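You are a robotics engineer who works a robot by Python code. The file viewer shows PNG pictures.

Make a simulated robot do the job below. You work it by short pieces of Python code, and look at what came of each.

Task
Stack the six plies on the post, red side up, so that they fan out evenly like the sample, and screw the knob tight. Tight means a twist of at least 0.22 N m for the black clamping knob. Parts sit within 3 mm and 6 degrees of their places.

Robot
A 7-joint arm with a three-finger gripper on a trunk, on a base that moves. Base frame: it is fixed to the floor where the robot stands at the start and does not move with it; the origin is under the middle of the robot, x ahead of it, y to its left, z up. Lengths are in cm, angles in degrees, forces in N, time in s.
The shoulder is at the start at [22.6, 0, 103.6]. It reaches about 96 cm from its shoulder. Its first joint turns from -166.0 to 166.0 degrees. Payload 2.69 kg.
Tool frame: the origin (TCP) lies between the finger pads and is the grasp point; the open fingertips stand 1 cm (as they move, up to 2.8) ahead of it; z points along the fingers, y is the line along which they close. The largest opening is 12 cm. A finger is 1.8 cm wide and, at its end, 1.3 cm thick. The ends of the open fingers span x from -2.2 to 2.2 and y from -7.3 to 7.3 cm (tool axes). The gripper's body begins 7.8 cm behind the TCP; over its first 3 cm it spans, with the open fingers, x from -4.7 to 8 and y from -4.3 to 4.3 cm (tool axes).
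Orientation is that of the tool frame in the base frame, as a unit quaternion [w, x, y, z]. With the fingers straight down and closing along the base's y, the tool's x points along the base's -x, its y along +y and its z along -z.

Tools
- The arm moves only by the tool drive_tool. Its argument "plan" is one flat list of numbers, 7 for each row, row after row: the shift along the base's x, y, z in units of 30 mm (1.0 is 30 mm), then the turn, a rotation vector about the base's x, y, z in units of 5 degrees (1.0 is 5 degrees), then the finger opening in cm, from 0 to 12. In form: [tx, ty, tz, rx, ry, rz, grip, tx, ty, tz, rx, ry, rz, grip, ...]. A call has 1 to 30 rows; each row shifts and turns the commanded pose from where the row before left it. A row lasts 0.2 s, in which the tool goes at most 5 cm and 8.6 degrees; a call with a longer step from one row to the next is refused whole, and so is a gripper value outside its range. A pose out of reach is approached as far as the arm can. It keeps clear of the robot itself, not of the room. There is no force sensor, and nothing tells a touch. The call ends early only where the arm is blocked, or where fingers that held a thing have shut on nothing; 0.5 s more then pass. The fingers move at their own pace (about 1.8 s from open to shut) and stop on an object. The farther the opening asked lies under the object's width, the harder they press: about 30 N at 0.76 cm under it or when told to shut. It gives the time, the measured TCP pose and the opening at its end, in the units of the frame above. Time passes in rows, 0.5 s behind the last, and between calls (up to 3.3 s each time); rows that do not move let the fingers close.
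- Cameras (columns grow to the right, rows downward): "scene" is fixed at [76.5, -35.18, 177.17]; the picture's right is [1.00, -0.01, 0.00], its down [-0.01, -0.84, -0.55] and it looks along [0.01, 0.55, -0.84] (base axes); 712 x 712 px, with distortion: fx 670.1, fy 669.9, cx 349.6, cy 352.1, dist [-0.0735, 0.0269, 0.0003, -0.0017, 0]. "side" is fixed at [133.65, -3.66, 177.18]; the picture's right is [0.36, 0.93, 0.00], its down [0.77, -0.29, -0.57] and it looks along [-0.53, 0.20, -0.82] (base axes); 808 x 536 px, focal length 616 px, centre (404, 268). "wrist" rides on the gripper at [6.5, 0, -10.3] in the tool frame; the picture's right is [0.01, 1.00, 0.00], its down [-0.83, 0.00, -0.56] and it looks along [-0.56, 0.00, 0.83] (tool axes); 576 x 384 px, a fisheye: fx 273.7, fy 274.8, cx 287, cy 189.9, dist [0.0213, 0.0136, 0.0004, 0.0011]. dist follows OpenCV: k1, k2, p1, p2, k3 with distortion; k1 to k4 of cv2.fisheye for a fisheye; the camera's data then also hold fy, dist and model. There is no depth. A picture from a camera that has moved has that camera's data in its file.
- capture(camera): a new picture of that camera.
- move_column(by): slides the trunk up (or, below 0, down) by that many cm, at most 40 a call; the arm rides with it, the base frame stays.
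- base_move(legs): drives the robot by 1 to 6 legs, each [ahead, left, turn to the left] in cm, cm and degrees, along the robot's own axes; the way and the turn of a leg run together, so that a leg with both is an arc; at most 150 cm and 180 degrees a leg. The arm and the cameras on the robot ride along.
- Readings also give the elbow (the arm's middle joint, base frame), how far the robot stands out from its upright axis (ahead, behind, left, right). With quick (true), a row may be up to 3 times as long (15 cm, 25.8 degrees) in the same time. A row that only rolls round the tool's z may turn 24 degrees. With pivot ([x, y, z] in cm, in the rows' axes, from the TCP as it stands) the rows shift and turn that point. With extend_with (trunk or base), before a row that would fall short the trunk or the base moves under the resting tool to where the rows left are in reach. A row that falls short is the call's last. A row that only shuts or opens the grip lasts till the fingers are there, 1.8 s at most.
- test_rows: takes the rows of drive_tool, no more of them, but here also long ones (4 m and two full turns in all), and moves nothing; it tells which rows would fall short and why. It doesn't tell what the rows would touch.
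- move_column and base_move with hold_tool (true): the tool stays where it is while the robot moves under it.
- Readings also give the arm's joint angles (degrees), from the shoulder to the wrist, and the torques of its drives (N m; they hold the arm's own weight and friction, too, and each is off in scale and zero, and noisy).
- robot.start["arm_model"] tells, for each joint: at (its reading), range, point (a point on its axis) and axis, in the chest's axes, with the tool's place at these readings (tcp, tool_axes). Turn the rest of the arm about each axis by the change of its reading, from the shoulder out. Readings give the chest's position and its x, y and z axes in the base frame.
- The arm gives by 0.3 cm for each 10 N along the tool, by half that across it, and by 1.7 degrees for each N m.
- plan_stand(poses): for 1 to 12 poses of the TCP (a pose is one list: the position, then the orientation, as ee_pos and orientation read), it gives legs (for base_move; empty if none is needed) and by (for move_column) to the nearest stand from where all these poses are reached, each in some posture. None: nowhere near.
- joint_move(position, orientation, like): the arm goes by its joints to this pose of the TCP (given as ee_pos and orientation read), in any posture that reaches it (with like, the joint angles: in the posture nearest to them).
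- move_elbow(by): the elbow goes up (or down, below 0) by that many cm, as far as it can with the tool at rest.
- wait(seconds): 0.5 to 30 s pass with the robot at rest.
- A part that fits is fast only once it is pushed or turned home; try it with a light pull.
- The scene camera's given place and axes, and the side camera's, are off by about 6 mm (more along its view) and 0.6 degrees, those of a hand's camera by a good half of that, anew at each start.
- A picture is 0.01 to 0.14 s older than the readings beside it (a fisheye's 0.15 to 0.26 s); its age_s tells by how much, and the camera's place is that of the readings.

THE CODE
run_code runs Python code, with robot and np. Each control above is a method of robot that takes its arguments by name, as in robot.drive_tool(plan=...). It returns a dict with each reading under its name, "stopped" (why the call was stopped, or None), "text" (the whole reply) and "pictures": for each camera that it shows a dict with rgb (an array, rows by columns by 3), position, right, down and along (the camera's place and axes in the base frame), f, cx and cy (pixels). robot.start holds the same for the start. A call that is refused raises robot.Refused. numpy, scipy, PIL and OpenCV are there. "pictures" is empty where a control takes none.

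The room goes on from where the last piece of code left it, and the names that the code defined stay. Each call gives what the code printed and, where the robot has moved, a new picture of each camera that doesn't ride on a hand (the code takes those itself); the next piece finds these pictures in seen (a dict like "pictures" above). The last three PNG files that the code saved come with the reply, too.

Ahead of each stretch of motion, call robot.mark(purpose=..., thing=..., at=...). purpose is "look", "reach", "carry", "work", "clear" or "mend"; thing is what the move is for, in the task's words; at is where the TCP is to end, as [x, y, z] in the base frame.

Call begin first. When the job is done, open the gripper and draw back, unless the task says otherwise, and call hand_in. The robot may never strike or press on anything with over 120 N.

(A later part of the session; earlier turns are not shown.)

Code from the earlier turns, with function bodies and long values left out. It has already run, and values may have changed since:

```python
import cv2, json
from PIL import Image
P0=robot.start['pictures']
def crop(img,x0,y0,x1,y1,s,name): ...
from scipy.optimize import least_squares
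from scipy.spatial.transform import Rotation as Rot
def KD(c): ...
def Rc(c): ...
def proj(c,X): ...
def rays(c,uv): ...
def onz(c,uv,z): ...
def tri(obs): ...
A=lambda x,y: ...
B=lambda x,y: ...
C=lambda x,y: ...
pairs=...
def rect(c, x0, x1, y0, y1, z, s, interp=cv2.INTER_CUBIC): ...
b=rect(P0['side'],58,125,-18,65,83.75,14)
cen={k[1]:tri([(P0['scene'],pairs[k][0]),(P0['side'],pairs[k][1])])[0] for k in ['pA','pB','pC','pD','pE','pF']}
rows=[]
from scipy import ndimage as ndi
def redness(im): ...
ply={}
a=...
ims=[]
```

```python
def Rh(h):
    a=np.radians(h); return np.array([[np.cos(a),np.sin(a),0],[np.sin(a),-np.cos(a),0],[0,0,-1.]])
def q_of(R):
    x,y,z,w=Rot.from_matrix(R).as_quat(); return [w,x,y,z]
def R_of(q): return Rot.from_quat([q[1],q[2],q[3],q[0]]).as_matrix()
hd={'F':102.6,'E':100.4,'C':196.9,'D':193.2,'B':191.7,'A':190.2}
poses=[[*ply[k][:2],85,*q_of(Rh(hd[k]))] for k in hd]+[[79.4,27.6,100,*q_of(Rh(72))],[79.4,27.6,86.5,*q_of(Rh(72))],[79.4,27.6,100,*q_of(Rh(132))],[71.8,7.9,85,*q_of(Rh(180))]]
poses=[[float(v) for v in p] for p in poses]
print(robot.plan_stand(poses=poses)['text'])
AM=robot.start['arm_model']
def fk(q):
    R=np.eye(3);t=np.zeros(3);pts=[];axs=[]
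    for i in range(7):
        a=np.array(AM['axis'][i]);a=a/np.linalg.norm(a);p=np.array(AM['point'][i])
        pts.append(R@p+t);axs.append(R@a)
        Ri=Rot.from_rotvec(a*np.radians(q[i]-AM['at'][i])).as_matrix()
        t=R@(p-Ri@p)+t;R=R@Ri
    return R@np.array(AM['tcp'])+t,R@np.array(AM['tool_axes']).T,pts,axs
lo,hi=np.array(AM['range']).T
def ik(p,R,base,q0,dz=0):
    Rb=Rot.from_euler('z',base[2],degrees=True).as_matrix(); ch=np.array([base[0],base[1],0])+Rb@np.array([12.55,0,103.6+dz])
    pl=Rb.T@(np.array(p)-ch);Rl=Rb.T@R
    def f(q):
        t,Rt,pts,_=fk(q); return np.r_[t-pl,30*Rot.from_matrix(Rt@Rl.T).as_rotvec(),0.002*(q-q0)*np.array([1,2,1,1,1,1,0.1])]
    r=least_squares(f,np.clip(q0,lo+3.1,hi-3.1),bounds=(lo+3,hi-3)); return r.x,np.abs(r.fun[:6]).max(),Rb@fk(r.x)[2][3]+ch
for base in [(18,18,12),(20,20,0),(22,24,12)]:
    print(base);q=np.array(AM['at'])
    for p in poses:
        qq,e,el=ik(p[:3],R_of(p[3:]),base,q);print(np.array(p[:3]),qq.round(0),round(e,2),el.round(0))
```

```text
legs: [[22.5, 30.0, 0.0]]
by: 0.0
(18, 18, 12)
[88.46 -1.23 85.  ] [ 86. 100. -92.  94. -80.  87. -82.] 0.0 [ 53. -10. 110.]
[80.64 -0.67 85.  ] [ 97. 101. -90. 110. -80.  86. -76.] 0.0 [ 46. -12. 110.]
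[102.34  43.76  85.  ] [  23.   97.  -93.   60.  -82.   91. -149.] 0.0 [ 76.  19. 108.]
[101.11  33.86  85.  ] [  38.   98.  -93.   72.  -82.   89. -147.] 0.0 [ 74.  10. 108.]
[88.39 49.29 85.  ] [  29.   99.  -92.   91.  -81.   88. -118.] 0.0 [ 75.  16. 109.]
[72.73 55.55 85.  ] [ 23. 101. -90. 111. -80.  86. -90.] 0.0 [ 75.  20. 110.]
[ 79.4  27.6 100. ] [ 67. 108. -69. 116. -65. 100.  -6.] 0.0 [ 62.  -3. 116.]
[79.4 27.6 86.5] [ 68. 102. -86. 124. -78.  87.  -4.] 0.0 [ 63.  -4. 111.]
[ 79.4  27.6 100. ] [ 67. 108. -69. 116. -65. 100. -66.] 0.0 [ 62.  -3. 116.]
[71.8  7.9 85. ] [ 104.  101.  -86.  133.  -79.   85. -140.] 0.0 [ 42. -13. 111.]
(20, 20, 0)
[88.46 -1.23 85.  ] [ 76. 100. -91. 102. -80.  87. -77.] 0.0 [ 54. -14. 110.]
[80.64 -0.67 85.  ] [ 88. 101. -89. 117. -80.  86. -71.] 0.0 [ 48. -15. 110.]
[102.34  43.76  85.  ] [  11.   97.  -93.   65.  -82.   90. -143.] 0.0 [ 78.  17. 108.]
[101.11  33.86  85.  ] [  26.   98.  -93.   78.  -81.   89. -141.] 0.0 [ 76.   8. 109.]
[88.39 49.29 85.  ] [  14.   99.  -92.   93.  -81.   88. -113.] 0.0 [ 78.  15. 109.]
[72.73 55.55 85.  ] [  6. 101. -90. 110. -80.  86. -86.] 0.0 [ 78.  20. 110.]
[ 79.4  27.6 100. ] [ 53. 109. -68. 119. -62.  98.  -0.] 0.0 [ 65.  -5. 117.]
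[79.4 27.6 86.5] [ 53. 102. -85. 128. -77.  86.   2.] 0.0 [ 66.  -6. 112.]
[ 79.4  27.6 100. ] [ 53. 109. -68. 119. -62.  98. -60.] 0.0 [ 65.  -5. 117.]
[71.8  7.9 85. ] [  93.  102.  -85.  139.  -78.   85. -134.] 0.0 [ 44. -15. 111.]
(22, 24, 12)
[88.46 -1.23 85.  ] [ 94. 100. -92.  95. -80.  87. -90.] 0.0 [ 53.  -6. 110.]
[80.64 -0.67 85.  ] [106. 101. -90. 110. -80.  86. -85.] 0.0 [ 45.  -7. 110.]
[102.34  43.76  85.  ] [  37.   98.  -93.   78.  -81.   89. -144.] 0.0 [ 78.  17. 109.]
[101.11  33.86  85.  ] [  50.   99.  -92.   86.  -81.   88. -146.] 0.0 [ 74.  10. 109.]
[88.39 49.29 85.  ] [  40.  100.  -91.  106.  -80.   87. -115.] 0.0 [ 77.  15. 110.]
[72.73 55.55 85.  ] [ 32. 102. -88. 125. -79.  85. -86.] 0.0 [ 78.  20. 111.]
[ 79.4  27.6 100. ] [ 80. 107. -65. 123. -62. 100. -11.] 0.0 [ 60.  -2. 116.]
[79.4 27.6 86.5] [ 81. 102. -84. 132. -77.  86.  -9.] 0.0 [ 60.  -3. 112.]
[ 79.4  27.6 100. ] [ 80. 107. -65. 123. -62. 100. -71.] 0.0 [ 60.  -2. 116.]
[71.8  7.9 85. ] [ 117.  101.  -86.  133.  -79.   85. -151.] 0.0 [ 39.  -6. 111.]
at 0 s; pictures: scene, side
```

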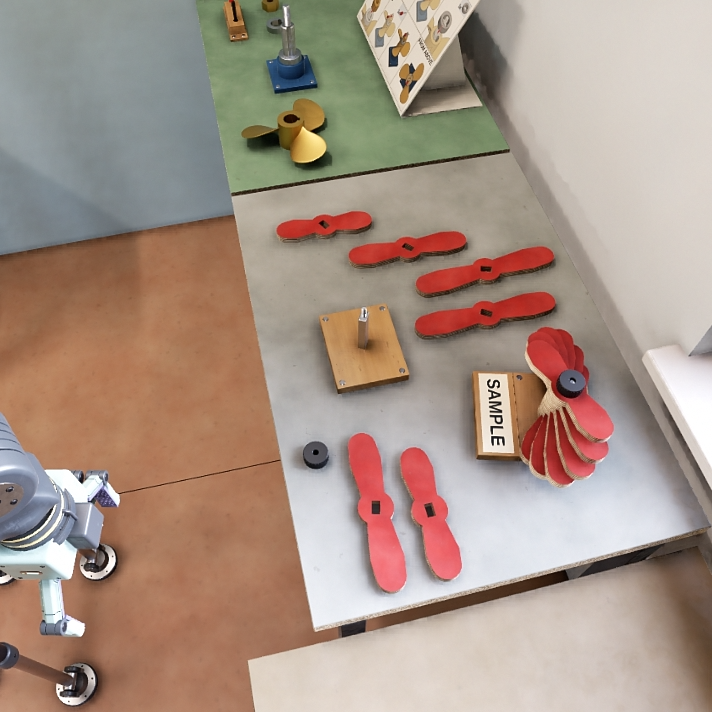

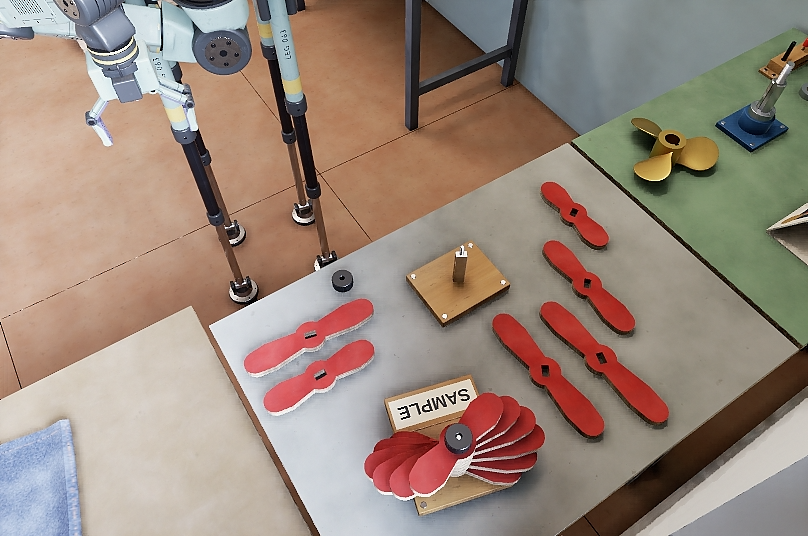

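```python
print('feet',onz(P0['side'],[(243,293),(234,236),(304,215),(326,266)],2))
print('frame',onz(P0['side'],[(411,128),(508,85),(578,133)],0))
print('feet scene',onz(P0['scene'],[(99,563),(76,685)],2))
print('beige corner',tri([(P0['scene'],(248,660)),(P0['side'],(192,306)),(P0['wrist'],(261,141))]))
print('legs',onz(P0['wrist'],[(271,82),(295,101),(454,80),(468,78)],0))
q=np.array(AM['at'])
for p in poses:
    qq,e,el=ik(p[:3],R_of(p[3:]),(20,27,0),q);print(np.array(p[:3]),qq.round(0),round(e,2),el.round(0))
```

```text
feet [[ 11.34 -14.79   2.  ]
 [-13.59 -12.54   2.  ]
 [-14.02  13.5    2.  ]
 [ 10.71  14.44   2.  ]]
frame [[-44.8   67.64  -0.  ]
 [-54.9  117.25   0.  ]
 [-17.54 130.7    0.  ]]
feet scene [[ 11.33  14.4    2.  ]
 [ 11.07 -15.12   2.  ]]
beige corner (array([ 62.37, -20.04,  75.8 ]), [0.22113571945502022, 0.17856961465161103, 0.06813503807411928])
legs [[ 67.34 -22.26   0.  ]
 [ 75.96 -11.78   0.  ]
 [ 60.19  64.11  -0.  ]
 [ 58.    72.15   0.  ]]
[88.46 -1.23 85.  ] [ 79. 100. -92.  94. -81.  88. -88.] 0.0 [ 53.  -7. 110.]
[80.64 -0.67 85.  ] [ 91. 101. -90. 109. -80.  86. -82.] 0.0 [ 45.  -8. 110.]
[102.34  43.76  85.  ] [  21.   98.  -93.   72.  -82.   90. -145.] 0.0 [ 77.  18. 108.]
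[101.11  33.86  85.  ] [  34.   99.  -93.   81.  -81.   89. -146.] 0.0 [ 74.  10. 109.]
[88.39 49.29 85.  ] [  25.  100.  -91.  101.  -80.   87. -116.] 0.0 [ 76.  15. 110.]
[72.73 55.55 85.  ] [ 18. 101. -89. 121. -80.  85. -87.] 0.0 [ 77.  20. 111.]
[ 79.4  27.6 100. ] [ 65. 108. -67. 120. -62.  99. -10.] 0.0 [ 60.  -2. 116.]
[79.4 27.6 86.5] [ 65. 102. -85. 129. -77.  86.  -8.] 0.0 [ 61.  -3. 112.]
[ 79.4  27.6 100. ] [ 65. 108. -67. 120. -62.  99. -70.] 0.0 [ 60.  -2. 116.]
[71.8  7.9 85. ] [ 101.  101.  -86.  133.  -79.   85. -148.] 0.0 [ 40.  -8. 111.]
at 0 s; pictures: none, as the robot has not moved
```

```python
robot.mark(purpose='reach',thing='first ply',at=[70.1,11.5,108.9])
r=robot.base_move(legs=[[20,27,0]]);print(r['text'])
LOG=[]
def snap(tag,fixed=False):
    c=robot.capture(camera='wrist'); d={'tag':tag,'w':c['pictures']['wrist'],'r':{k:v for k,v in c.items() if k!='pictures'}}
    if fixed:
        for n in ('scene','side'): d[n]=robot.capture(camera=n)['pictures'][n]
    LOG.append(d); Image.fromarray(d['w']['rgb']).resize((1440,960),Image.BICUBIC).save('w.png'); return d
d=snap('stand',True);print(d['r']);print({k:v for k,v in d['w'].items() if k!='rgb'})
```

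```text
clock: 2.7
ee_pos: [70.44, 11.81, 108.91]
orientation: [0.0, -0.002, 1.0, 0.0]
gripper_width: 12.02
joint angles: [94.6, 108.6, -51.2, 118.7, -52.6, 111.5, -141.9]
joint torques: [0.65, 11.32, 7.44, -3.69, 0.07, -0.28, -0.04]
elbow: [43.07, -6.23, 117.15]
trunk travel left (down, up): [-61.3, 0.0]
robot x, y, heading: [20.51, 27.26, 0.6]
stands out: [55.2, 30.6, 30.6, 41.2]
chest position: [32.73, 27.1, 103.67]
chest axes: [[1.0, 0.0082, 0.0001], [-0.0082, 1.0, 0.0003], [-0.0001, -0.0003, 1.0]]
{'stopped': None, 'text': 'taken', 'taken': ''}
{'position': array([ 63.93,  11.63, 119.24]), 'right': array([-0.01,  1.  , -0.  ]), 'down': array([0.83, 0.01, 0.56]), 'along': array([ 0.56,  0.01, -0.83]), 'f': 273.7, 'cx': 287.0, 'cy': 189.9, 'fy': 274.8, 'dist': array([0.02, 0.01, 0.  , 0.  ]), 'model': 'fisheye', 'age_s': 0.156}
at 3 s; pictures: scene, side, w.png
```

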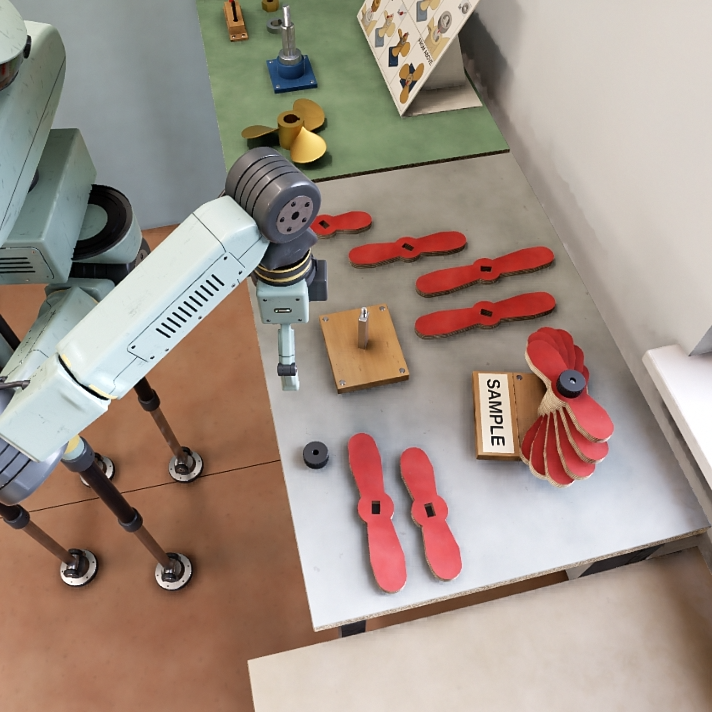

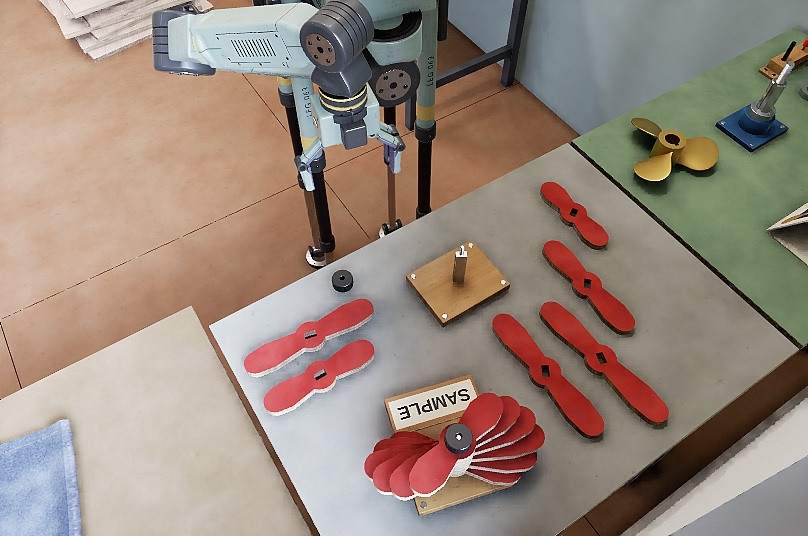

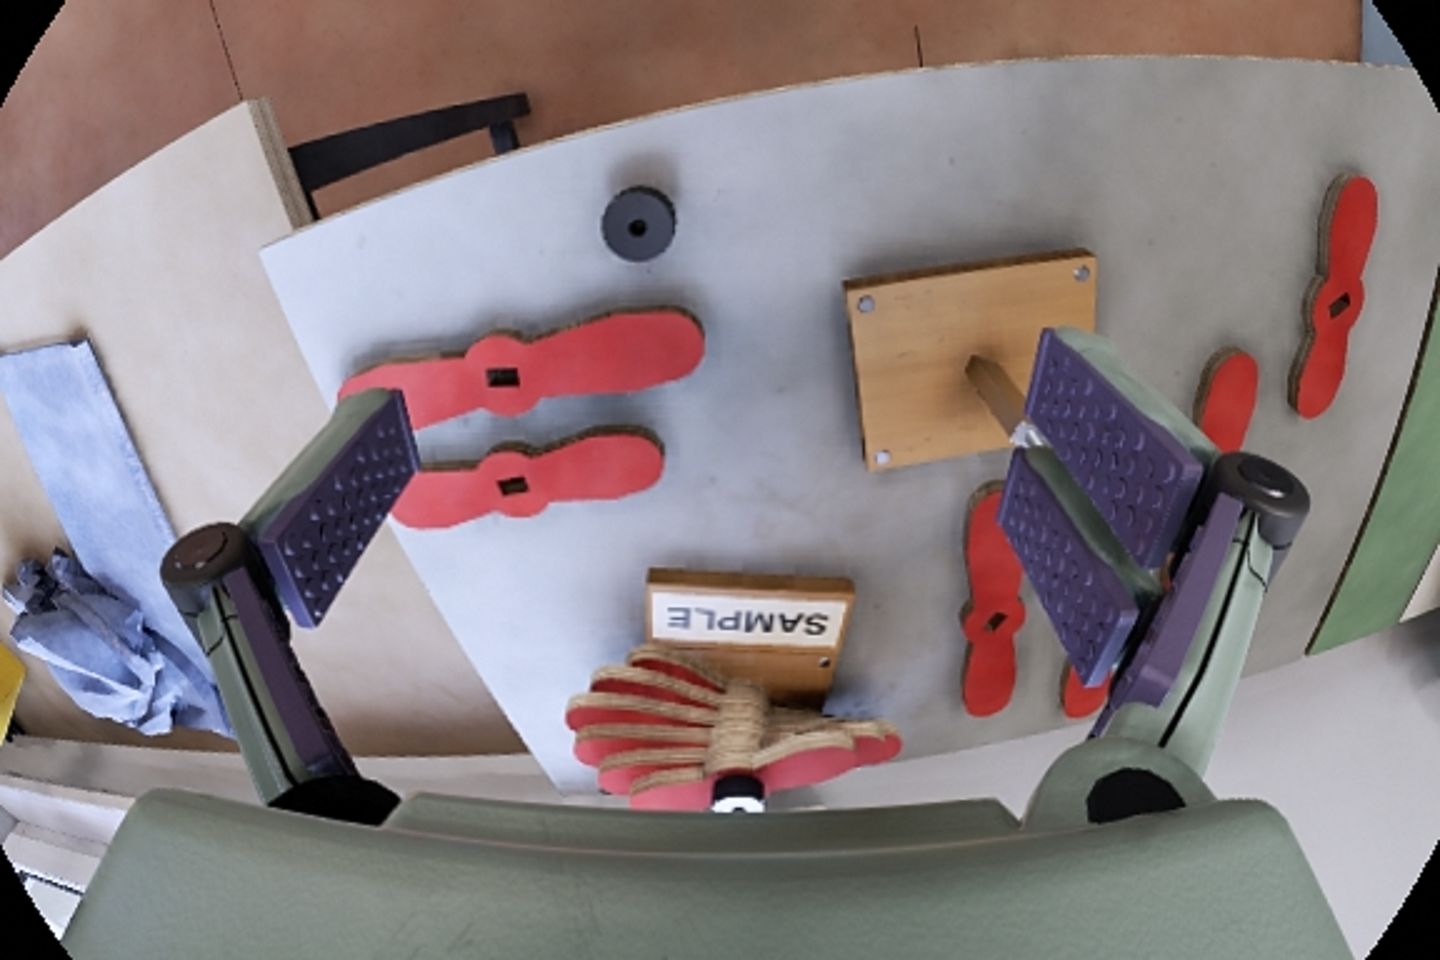

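```python
def head_of(R): return np.degrees(np.arctan2(R[1,0],R[0,0]))%360
last=r
cmd=np.array([*r['ee_pos'],head_of(R_of(r['orientation'])),12.0])   # x y z heading grip
LOG[-1]['r']=r; LOG[-1]['cmd']=cmd.copy()
def snap(tag,fixed=False):
    c=robot.capture(camera='wrist'); d={'tag':tag,'w':c['pictures']['wrist'],'r':{k:v for k,v in last.items() if k!='pictures'},'cmd':cmd.copy()}
    if fixed:
        for n in ('scene','side'): d[n]=robot.capture(camera=n)['pictures'][n]
    LOG.append(d); Image.fromarray(d['w']['rgb']).resize((1440,960),Image.BICUBIC).save('w.png'); return d
def plan_rows(wps,v=3.6,w=7.5,blend=3.0,ramp=2.0,start=None):
    W=np.array([cmd if start is None else start]+[list(x) for x in wps],float)
    D=np.diff(W,axis=0); vv=np.broadcast_to(v,len(D))
    T=np.maximum(np.maximum(np.linalg.norm(D[:,:3],axis=1)/vv,np.abs(D[:,3])/w),1e-3)
    t=np.r_[0,np.cumsum(T)]
    def lin(s): return np.array([np.interp(s,t,W[:,j]) for j in range(5)])
    def at(s):
        for i in range(1,len(W)-1):
            b=min(blend/max(vv[i-1],vv[i]),T[i-1]/2,T[i]/2)
            if b>0 and abs(s-t[i])<b:
                u=(s-t[i]+b)/(2*b); return (1-u)**2*lin(t[i]-b)+2*u*(1-u)*W[i]+u*u*lin(t[i]+b)
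        return lin(s)
    n=int(np.ceil(t[-1]+ramp)); k=np.arange(n)+.5
    sp=np.minimum(1,np.minimum(k,n-k)/max(ramp,.5)); s=np.cumsum(sp)/sp.sum()*t[-1]
    Q=np.vstack([W[0]]+[at(x) for x in s]); dq=np.diff(Q,axis=0)
    rows=np.c_[dq[:,:3]/3,np.zeros((n,2)),dq[:,3]/5,np.clip(Q[1:,4],0,12)]
    return rows,Q
def report(r):
    R=R_of(r['orientation'])
    print('t',r['clock'],'pos',r['ee_pos'],'err',np.array(r['ee_pos'])-cmd[:3],'head %.2f (cmd %.2f)'%(head_of(R),cmd[3]),'tilt',np.degrees(R[:2,2]),'grip',r['gripper_width'],'stopped',r['stopped'])
    print('  q',r['joint angles'],'tau',r['joint torques'],'trunk',r['trunk travel left (down, up)'])
HIST=[]
def go(wps,**k):
    global cmd,last
    rows,Q=plan_rows(wps,**k); assert len(rows)<=30,len(rows)
    last=robot.drive_tool(plan=[float(x) for x in rows.ravel()]); cmd=Q[-1].copy(); HIST.append((cmd.copy(),{a:b for a,b in last.items() if a!='pictures'})); report(last)
    if last['stopped']: print(last['text'])
    return last
wp=[[88.46,-1.23,92.5,102.6,6.6]]
rows,Q=plan_rows(wp); t=robot.test_rows(plan=[float(x) for x in rows.ravel()]); print(len(rows),t['text'])
robot.mark(purpose='reach',thing='first ply',at=[88.46,-1.23,85.0])
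r=go(wp); print(r['pictures'].keys()); d=snap('preF',True)
```

```text
13 every row is in reach
t 5.7 pos [88.64, -1.26, 92.32] err [ 0.18 -0.03 -0.18] head 102.50 (cmd 102.60) tilt [-0.32 -0.04] grip 6.76 stopped None
  q [79.3, 106.7, -88.2, 91.1, -73.3, 91.7, -89.7] tau [1.16, 18.22, 10.05, -1.42, -0.12, -0.22, 0.0] trunk [-61.3, 0.0]
dict_keys([])
at 6 s; pictures: scene, side, w.png
```

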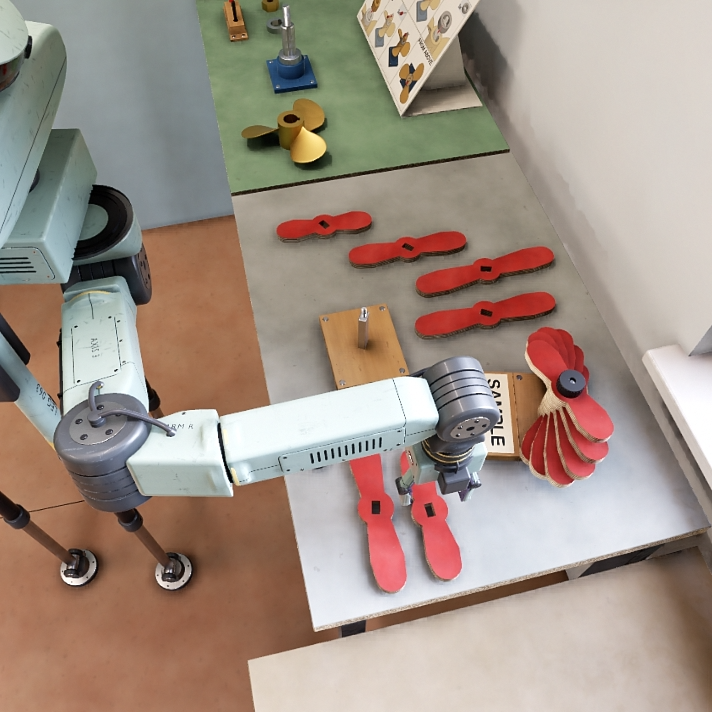

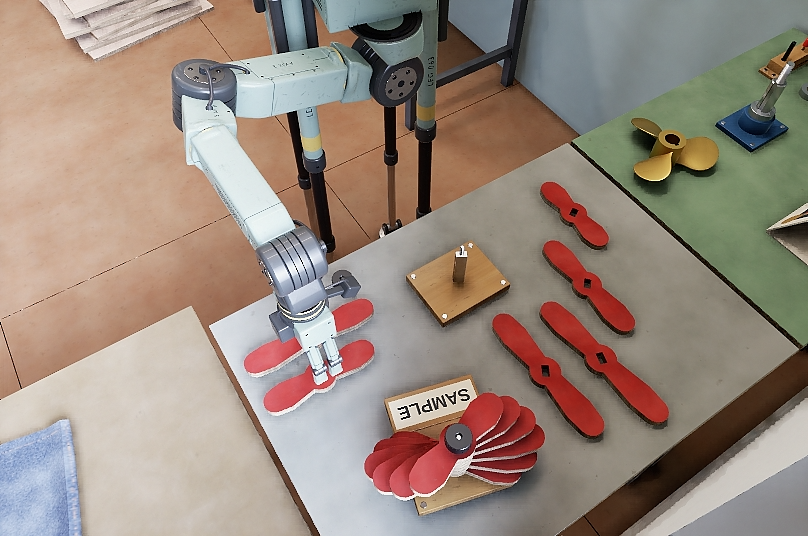

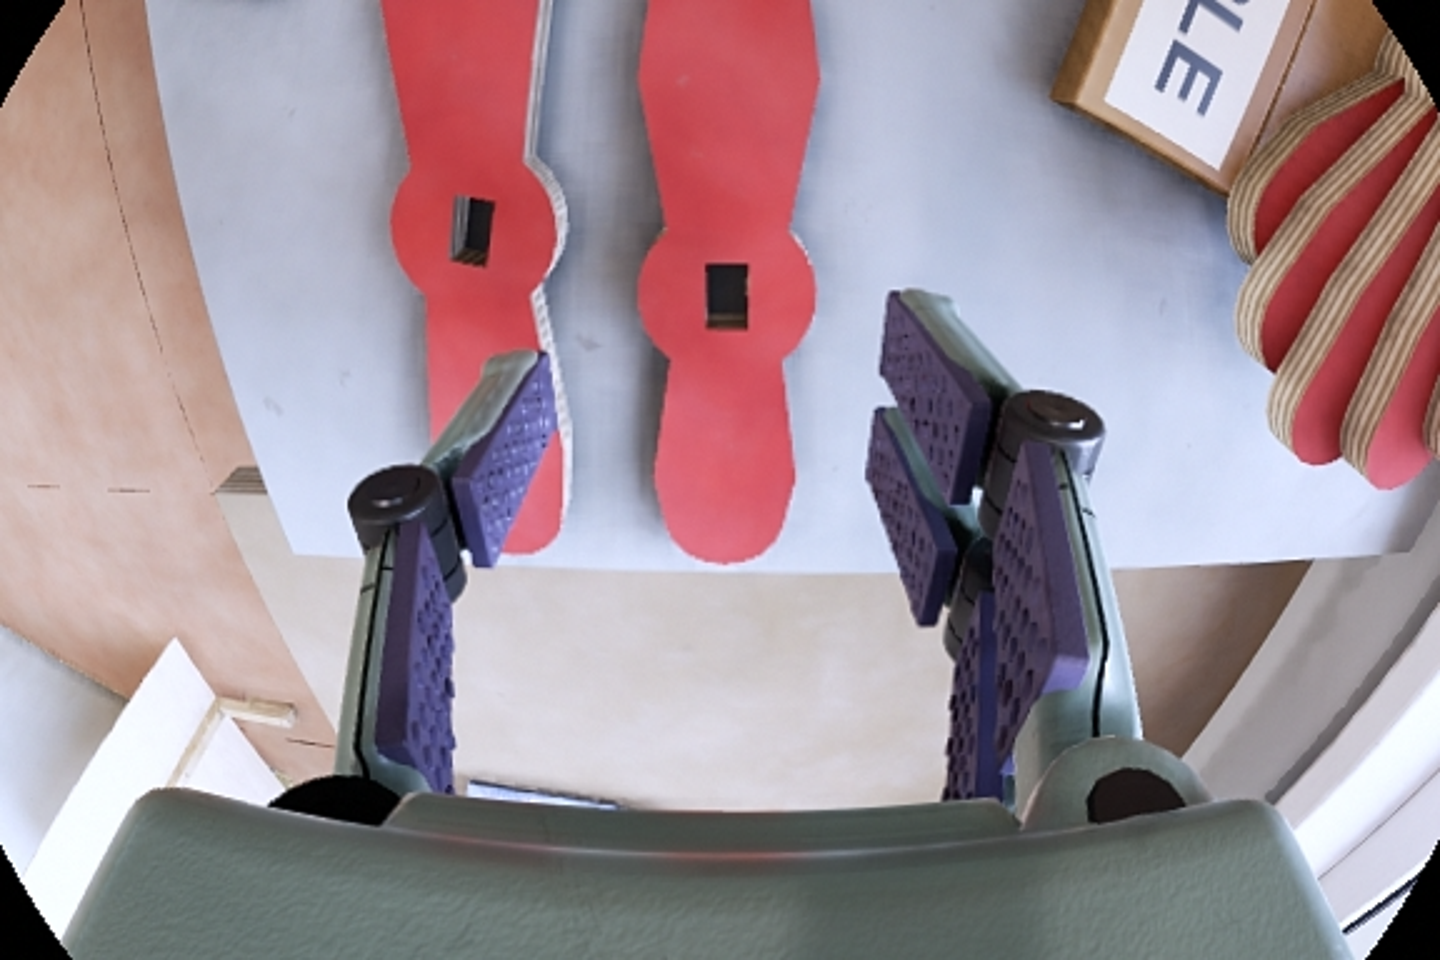

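```python
W=lambda x,y:((x+.5)/2.5-.5,(y+.5)/2.5-.5)
print('F',tri([(LOG[0]['w'],W(513,485)),(LOG[1]['w'],W(727,297))]))
print('E',tri([(LOG[0]['w'],W(502,377)),(LOG[1]['w'],W(472,232))]))
print('tc',tri([(LOG[0]['w'],W(260,250)),(LOG[1]['w'],W(293,553))]))
def rect2(c,p,h,a0,a1,b0,b1,s):
    # columns along heading h, rows to its right
    u=np.array([np.cos(np.radians(h)),np.sin(np.radians(h)),0]);v=np.array([-u[1],u[0],0])
    aa=a0+(np.arange(int(round((a1-a0)*s)))+.5)/s; bb=b1-(np.arange(int(round((b1-b0)*s)))+.5)/s
    X,Y=np.meshgrid(aa,bb); uv=proj(c,np.array(p)+X.reshape(-1,1)*u+Y.reshape(-1,1)*v).astype(np.float32)
    return cv2.remap(np.asarray(c['rgb']),uv[:,0].reshape(X.shape),uv[:,1].reshape(X.shape),cv2.INTER_CUBIC)
pF=onz(LOG[1]['w'],W(727,297),83.7)[0];pE=onz(LOG[1]['w'],W(472,232),83.7)[0];print(pF,pE)
Image.fromarray(np.vstack([rect2(LOG[1]['w'],pF,102.6,-14,14,-3.5,3.5,60),rect2(LOG[1]['w'],pE,100.4,-14,14,-3.5,3.5,60),rect2(P0['scene'],[80.63,-.7,83.6],100.5,-14,14,-3.5,3.5,60)])).save('a.png')
for d in LOG:
    R=R_of(d['r']['orientation']);p=np.array(d['r']['ee_pos'])
    with np.printoptions(precision=4): print(R.T@(d['w']['position']-p),'\n',Rc(d['w'])@R)
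R=R_of(robot.start['orientation']);p=np.array(robot.start['ee_pos'])
with np.printoptions(precision=4): print(R.T@(P0['wrist']['position']-p),'\n',Rc(P0['wrist'])@R)
c2=robot.capture(camera='wrist')['pictures']['wrist'];print(c2['position'],LOG[1]['w']['position'],np.abs(c2['rgb'].astype(int)-LOG[1]['w']['rgb']).mean())
```

```text
F (array([88.95, -1.49, 83.17]), [0.11654929156836565, 0.1165492915683588])
E (array([81.06, -0.93, 83.32]), [0.1553887371060608, 0.15538873710605458])
tc (array([ 72.25, -16.92,  82.06]), [0.03298643578427898, 0.032986435784277686])
[88.91 -1.19 83.7 ] [81.2  -0.65 83.7 ]
[  6.5107  -0.154  -10.33  ] 
 [[ 0.0084  1.      0.0007]
 [-0.8312  0.0074 -0.5559]
 [-0.5558  0.0041  0.8313]]
[  6.5643   0.0228 -10.4363] 
 [[ 0.004   1.     -0.0013]
 [-0.8304  0.0026 -0.5572]
 [-0.5571  0.0033  0.8304]]
[  6.5396  -0.1931 -10.23  ] 
 [[ 0.0061  1.     -0.0017]
 [-0.8317  0.0041 -0.5552]
 [-0.5552  0.0048  0.8317]]
[ 87.3    5.16 102.76] [ 87.3    5.16 102.76] 1.5759940441743827
at 6 s; pictures: a.png
```

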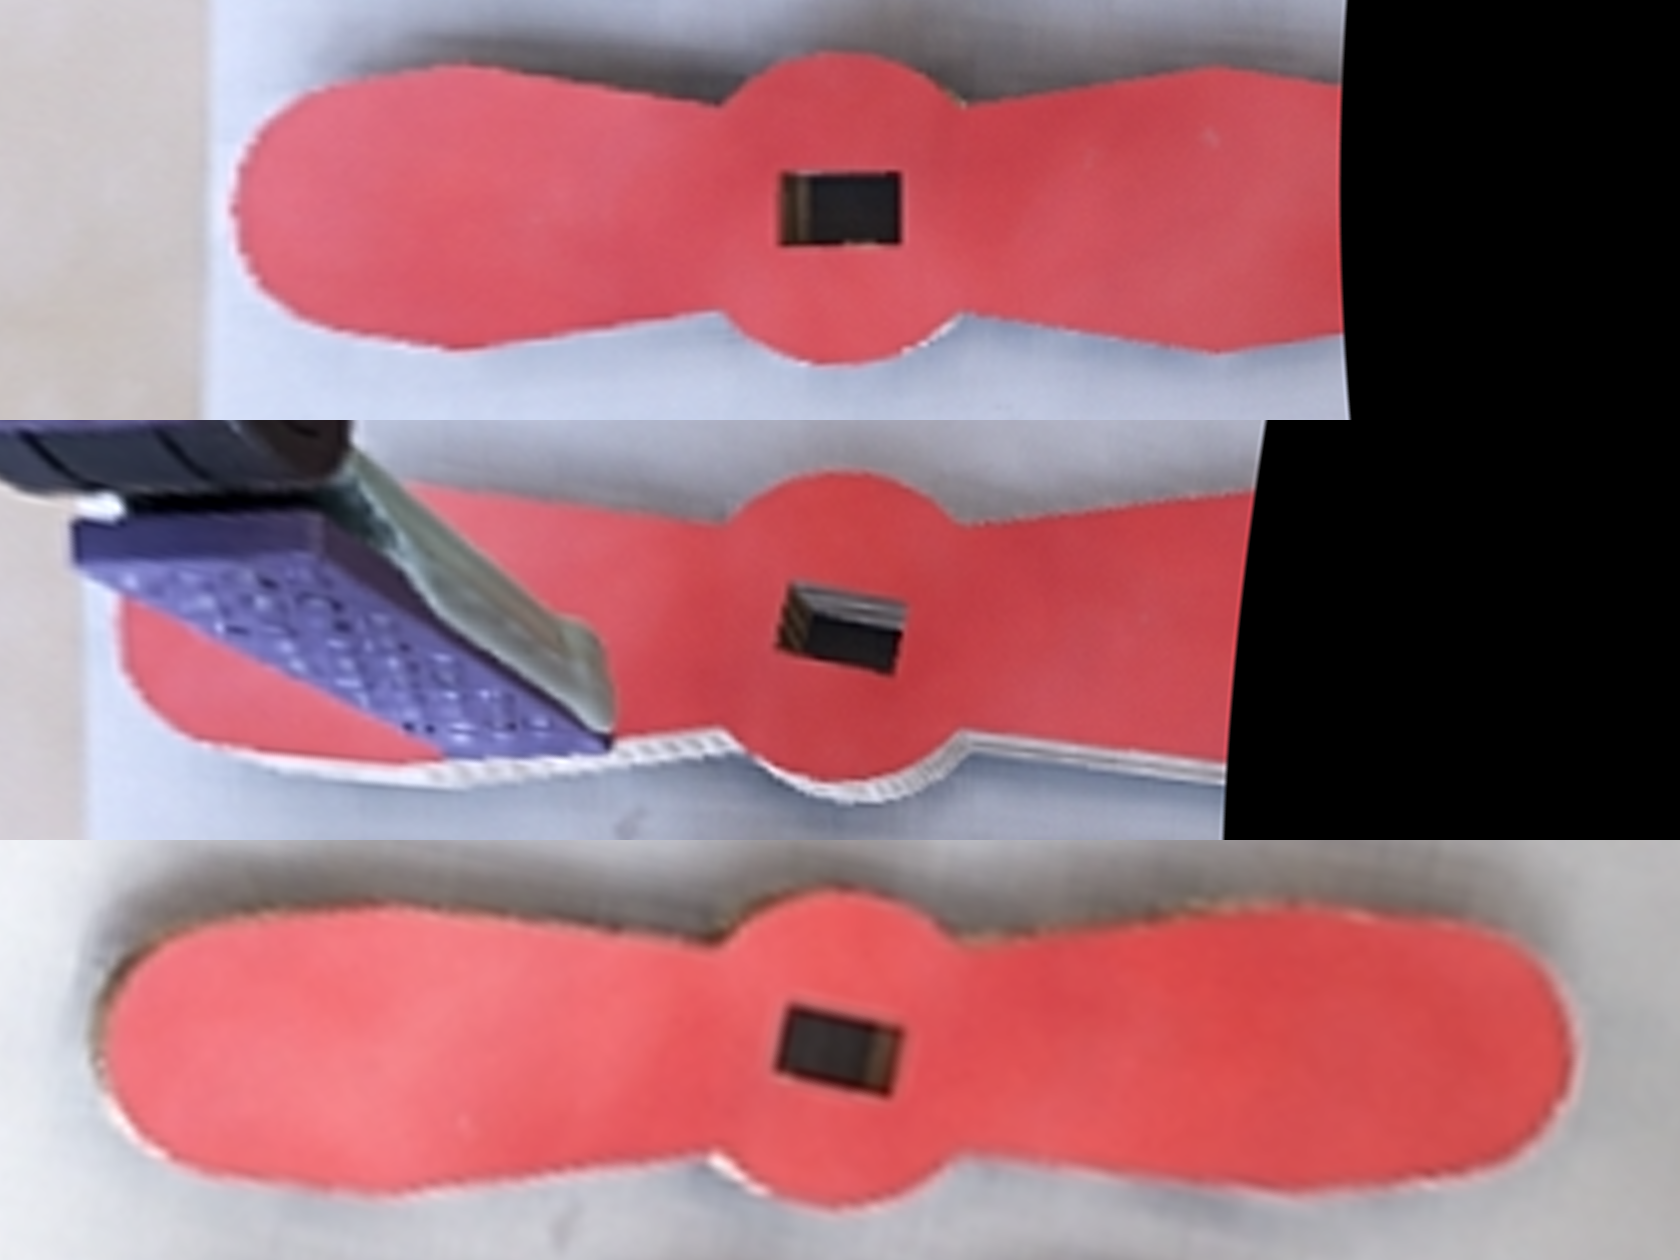

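```python
ORD='FECDBA'
S={'shape':np.array([2.6,1.72,2.35,0.62,2.05,1.0,0.6]),'z':np.array([83.5]),'scene':np.zeros(6),'side':np.zeros(6),'wrist':np.zeros(6),'bias':np.zeros(3)}
PRI={'shape':(S['shape'].copy(),np.array([.1,.1,.1,.05,.2,.1,.1])),'z':(S['z'].copy(),np.array([2.])),'bias':(np.zeros(3),np.full(3,.15))}
for n in('scene','side'): PRI[n]=(np.zeros(6),np.array([.4,.4,.7,.4,.4,.4]))
PRI['wrist']=(np.zeros(6),np.array([.2,.2,.35,.25,.25,.25]))
for k in ORD:
    S['p'+k]=np.array([ply[k][0]+.3,ply[k][1],hd[k]]);PRI['p'+k]=(S['p'+k].copy(),np.array([3,3,5.]))
    S['L'+k]=np.array([ply[k][3]/2]);PRI['L'+k]=(S['L'+k].copy(),np.array([1.]))
def outline(S,k):
    R,w0,w1,fr,re,a,b=S['shape'];L=S['L'+k][0];P=[];N=[]
    def seg(p,q,n,sg=1,m=.12):
        p=np.array(p);q=np.array(q);t=np.linspace(m,1-m,n)[:,None];d=(q-p)/np.linalg.norm(q-p)
        return p+t*(q-p),np.tile([-d[1]*sg,d[0]*sg],(n,1))
    t=np.radians(np.linspace(48,86,5));n=np.c_[np.cos(t),np.sin(t)];P.append(R*n);N.append(n)
    for x in (seg((2,w0),(fr*L,w1),10),seg((fr*L,w1),(L-re,re),3,m=.25)):P.append(x[0]);N.append(x[1])
    t=np.radians(np.linspace(7,75,6));n=np.c_[np.cos(t),np.sin(t)];P.append(re*n+[L-re,0]);N.append(n)
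    P=np.vstack(P);N=np.vstack(N);sg=[(1,1),(1,-1),(-1,1),(-1,-1)]
    P=np.vstack([P*s for s in sg]);N=np.vstack([N*s for s in sg])
    sl=[seg((-a,b),(a,b),8,-1,.18),seg((a,b),(a,-b),5,-1,.28),seg((a,-b),(-a,-b),8,-1,.18),seg((-a,-b),(-a,b),5,-1,.28)]
    th=np.radians(-12*ORD.index(k));M=np.array([[np.cos(th),-np.sin(th)],[np.sin(th),np.cos(th)]])
    P=np.vstack([P]+[x[0]@M.T for x in sl]);N=np.vstack([N]+[x[1]@M.T for x in sl])
    return np.c_[P,np.zeros(len(P))],np.c_[N,np.zeros(len(N))]
def rv(v): return Rot.from_rotvec(np.radians(v)).as_matrix()
def fix(c,x):   # correction in the camera's own axes
    R=Rc(c);o=dict(c);o['position']=np.asarray(c['position'])+R.T@x[:3];R2=rv(x[3:]).T@R;o['right'],o['down'],o['along']=R2;return o
V={'scene0':('scene',P0['scene']),'side0':('side',P0['side'])}
def addw(name,c,sp=.06,sr=.08):
    V[name]=('wrist',c);S['n'+name]=np.zeros(6);PRI['n'+name]=(np.zeros(6),np.array([sp]*3+[sr]*3))
def cam(S,name):
    t,c=V[name]
    return fix(c,S[t]+S['n'+name]) if t=='wrist' else fix(c,S[t])
def plypose(S,key):
    x=S[key]
    if key[0]=='p': return np.array([x[0],x[1],S['z'][0]]),rv([0,0,x[2]])
    return x[:3],rv([x[4],x[5],0])@rv([0,0,x[3]])
def edges(c,Pw,Nw,rng):
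    uv=proj(c,Pw);Tw=np.cross([0,0,1.],Nw);t=proj(c,Pw+.01*Tw)-uv;n=np.c_[t[:,1],-t[:,0]];n/=np.linalg.norm(n,axis=1,keepdims=True)
    n*=np.sign(((proj(c,Pw+.01*Nw)-uv)*n).sum(1))[:,None]
    im=c['rgb'].astype(float);f=im[...,0]-im[...,1];g=redness(im);H,Wd=f.shape
    s=np.arange(-rng-2.5,rng+2.51,.25);idx=[];out=[]
    for i in range(len(uv)):
        q=uv[i]+s[:,None]*n[i]
        if q.min()<1 or q[:,0].max()>Wd-2 or q[:,1].max()>H-2: continue
        y=ndi.map_coordinates(f,q.T[::-1],order=1);gg=ndi.map_coordinates(g,q.T[::-1],order=1)
        dy=y[6:-14]-y[14:-6];j=int(np.argmax(dy))+10
        a=y[j-10:j-6].mean();b=y[j+7:j+11].mean()
        if gg[j-10:j-6].mean()<.24 or a-b<45 or b>.45*a: continue
        m=(a+b)/2;jj=[u for u in range(j-6,j+6) if y[u]>=m>y[u+1]]
        if len(jj)!=1: continue
        u=jj[0];idx.append(i);out.append(uv[i]+n[i]*(s[u]+.25*(y[u]-m)/(y[u]-y[u+1])))
    return np.array(idx,int),np.array(out).reshape(-1,2),n[idx]
EO={};PO=[]
def measure(name,key,rng):
    p,R=plypose(S,key);P,N=outline(S,key[1]);EO[(name,key)]=edges(cam(S,name),P@R.T+p,N@R.T,rng)
def point(S,k):
    return plypose(S,k)[0] if k in S and k[0] in 'ph' and k[1] in ORD else S['x'+k]
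EXTRA=[]
def resid(S,only=None):
    cs={n:cam(S,n) for n in V if only is None or n in only};ol={k:outline(S,k)[0] for k in ORD};r=[]
    for (n,key),(i,uv,nn) in EO.items():
        if len(i)==0 or n not in cs: continue
        p,R=plypose(S,key);e=((proj(cs[n],ol[key[1]][i]@R.T+p)-uv)*nn).sum(1)+S['bias'][['scene','side','wrist'].index(V[n][0])]
        e=e/.4; r.append(np.sign(e)*np.sqrt(np.log1p(e*e)))
    for n,k,uv,sg in PO:
        if n in cs: r.append((proj(cs[n],point(S,k))[0]-uv)/sg)
    for fn in EXTRA: r.append(fn(S,cs))
    return np.concatenate(r)
def solve(keys=None,only=None):
    keys=list(S) if keys is None else keys;o=np.r_[0,np.cumsum([len(S[k]) for k in keys])]
    def un(x): T=dict(S);T.update({k:x[o[i]:o[i+1]] for i,k in enumerate(keys)});return T
    m=np.concatenate([PRI[k][0] for k in keys]);sd=np.concatenate([PRI[k][1] for k in keys])
    r=least_squares(lambda x:np.r_[resid(un(x),only),(x-m)/sd],np.concatenate([S[k] for k in keys]),x_scale='jac',max_nfev=15,ftol=1e-4)
    S.update(un(r.x));c=np.sqrt(np.diag(np.linalg.inv(r.jac.T@r.jac)));return {k:c[o[i]:o[i+1]] for i,k in enumerate(keys)}
def addpt(k,x): S['x'+k]=np.array(x,float);PRI['x'+k]=(np.array(x,float),np.full(3,5.))
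addw('w0',LOG[0]['w']);addw('w1',LOG[1]['w']);addw('ws',P0['wrist'],.15,.2)
for k,(a,b) in pairs.items():
    if k[0]!='p': addpt(k,tri([(P0['scene'],a),(P0['side'],b)])[0])
    sg=1.2 if k[0]=='t' else .6
    PO+= [('scene0',k,np.array(a),sg),('side0',k,np.array(b),sg)]
for k,uv in {'pF':(513,485),'pE':(502,377),'pA':(1340,305),'pD':(995,621),'knob':(637,227),'s4':(866,303),'s1':(1081,273),'s3':(882,457),'tc1':(260,250)}.items(): PO.append(('w0',k,np.array(W(*uv)),.6))
for k,uv in {'pF':(727,297),'pE':(472,232),'tc1':(293,553)}.items(): PO.append(('w1',k,np.array(W(*uv)),.8))
for k,uv in {'pF':(709,550),'pE':(729,498),'tc1':(558,413)}.items(): PO.append(('ws',k,(np.array(uv)+.5)/2-.5,.8))
solve()
for rng in (3,1.5):
    for n,ks in {'scene0':ORD,'side0':ORD,'w0':ORD,'w1':'FE','ws':'FEBA'}.items():
        for k in ks: measure(n,'p'+k,rng)
    sd=solve()
for k in S: print(k,S[k],sd[k])
def stats(only=None):
    for (n,key),(i,uv,nn) in EO.items():
        if len(i) and (only is None or n in only):
            p,R=plypose(S,key);e=((proj(cam(S,n),outline(S,key[1])[0][i]@R.T+p)-uv)*nn).sum(1);print(n,key,len(i),'med|e| %.2f mean %.2f'%(np.median(abs(e)),np.median(e)),end='; ')
stats()
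```

```text
shape [2.61 1.7  2.41 0.63 2.08 1.01 0.61] [0.01 0.01 0.01 0.   0.01 0.01 0.01]
z [83.52] [0.25]
scene [ 0.71  0.36  0.57 -0.06 -0.01  0.12] [0.12 0.18 0.26 0.07 0.09 0.12]
side [-0.07 -0.02 -0.6  -0.28 -0.02 -0.28] [0.21 0.18 0.3  0.05 0.11 0.12]
wrist [ 0.18  0.23  0.3  -0.01 -0.29 -0.15] [0.09 0.14 0.19 0.07 0.1  0.13]
bias [0.04 0.03 0.06] [0.03 0.03 0.03]
pF [ 89.03  -1.55 102.59] [0.08 0.08 0.15]
LF [10.13] [0.03]
pE [ 81.25  -1.03 100.4 ] [0.07 0.07 0.15]
LE [12.13] [0.04]
pC [102.81  43.61 197.06] [0.18 0.18 0.16]
LC [13.54] [0.04]
pD [101.58  33.68 193.35] [0.15 0.16 0.15]
LD [12.84] [0.04]
pB [ 88.88  49.03 191.9 ] [0.17 0.19 0.16]
LB [11.23] [0.04]
pA [ 73.3   55.02 190.38] [0.18 0.2  0.17]
LA [9.13] [0.03]
nw0 [ 0.03 -0.02  0.   -0.01 -0.08  0.15] [0.06 0.05 0.05 0.06 0.07 0.06]
nw1 [-0.02  0.02  0.02  0.03  0.09 -0.18] [0.06 0.06 0.05 0.07 0.07 0.06]
nws [ 0.02  0.11 -0.05 -0.1  -0.25  0.12] [0.1  0.09 0.1  0.09 0.09 0.07]
xknob [72.42  7.53 84.18] [0.1  0.1  0.28]
xsknob [109.77  13.53  94.3 ] [0.15 0.15 0.29]
xs1 [73.74 32.45 83.86] [0.14 0.17 0.3 ]
xs2 [83.49 34.58 83.94] [0.16 0.21 0.34]
xs3 [86.25 21.9  84.02] [0.13 0.14 0.28]
xs4 [76.49 19.8  83.86] [0.12 0.13 0.29]
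xtip [80.05 27.14 93.88] [0.21 0.27 0.44]
xtc1 [ 72.47 -17.21  81.95] [0.09 0.1  0.27]
xtc2 [54.61 65.   81.75] [0.38 0.55 0.6 ]
scene0 pF 122 med|e| 0.09 mean -0.08; scene0 pE 122 med|e| 0.07 mean -0.07; scene0 pC 122 med|e| 0.05 mean -0.02; scene0 pD 122 med|e| 0.05 mean -0.02; scene0 pB 122 med|e| 0.06 mean -0.02; scene0 pA 122 med|e| 0.07 mean -0.06; side0 pF 122 med|e| 0.06 mean 0.01; side0 pE 122 med|e| 0.06 mean 0.01; side0 pC 122 med|e| 0.05 mean -0.03; side0 pD 122 med|e| 0.05 mean -0.04; side0 pB 122 med|e| 0.05 mean -0.04; side0 pA 122 med|e| 0.05 mean -0.03; w0 pF 117 med|e| 0.12 mean -0.08; w0 pE 110 med|e| 0.16 mean -0.15; w0 pC 25 med|e| 0.11 mean -0.09; w0 pD 107 med|e| 0.08 mean -0.03; w0 pB 31 med|e| 0.09 mean -0.06; w0 pA 120 med|e| 0.05 mean -0.02; w1 pF 110 med|e| 0.08 mean -0.05; w1 pE 86 med|e| 0.09 mean 0.03; ws pF 110 med|e| 0.11 mean -0.05; ws pE 104 med|e| 0.20 mean -0.19; ws pB 96 med|e| 0.07 mean -0.02; ws pA 49 med|e| 0.04 mean -0.01;
at 6 s; pictures: none, as the robot has not moved
```

```python
def zoom(c,x0,y0,w,h,s,pts=None):
    im=cv2.resize(np.asarray(c['rgb'])[y0:y0+h,x0:x0+w],None,fx=s,fy=s,interpolation=cv2.INTER_CUBIC).copy()
    for x in range((x0+9)//10*10,x0+w,10):
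        X=int((x-x0+.5)*s);cv2.line(im,(X,0),(X,8),(255,255,0),1);cv2.putText(im,str(x),(X-12,20),0,.4,(255,255,0),1)
    for y in range((y0+9)//10*10,y0+h,10):
        Y=int((y-y0+.5)*s);cv2.line(im,(0,Y),(8,Y),(255,255,0),1);cv2.putText(im,str(y),(10,Y+4),0,.4,(255,255,0),1)
    if pts is not None:
        for u,v in pts: cv2.circle(im,(int((u-x0+.5)*s),int((v-y0+.5)*s)),2,(0,255,0),-1)
    return im
Image.fromarray(np.hstack([zoom(LOG[1]['w'],150,105,100,150,8),zoom(LOG[1]['w'],330,105,100,150,8)])).save('a.png')
Image.fromarray(np.hstack([zoom(P0['wrist'],90,125,100,155,8),zoom(P0['wrist'],390,125,100,155,8)])).save('b.png')
```

```text
at 6 s; pictures: a.png, b.png
```

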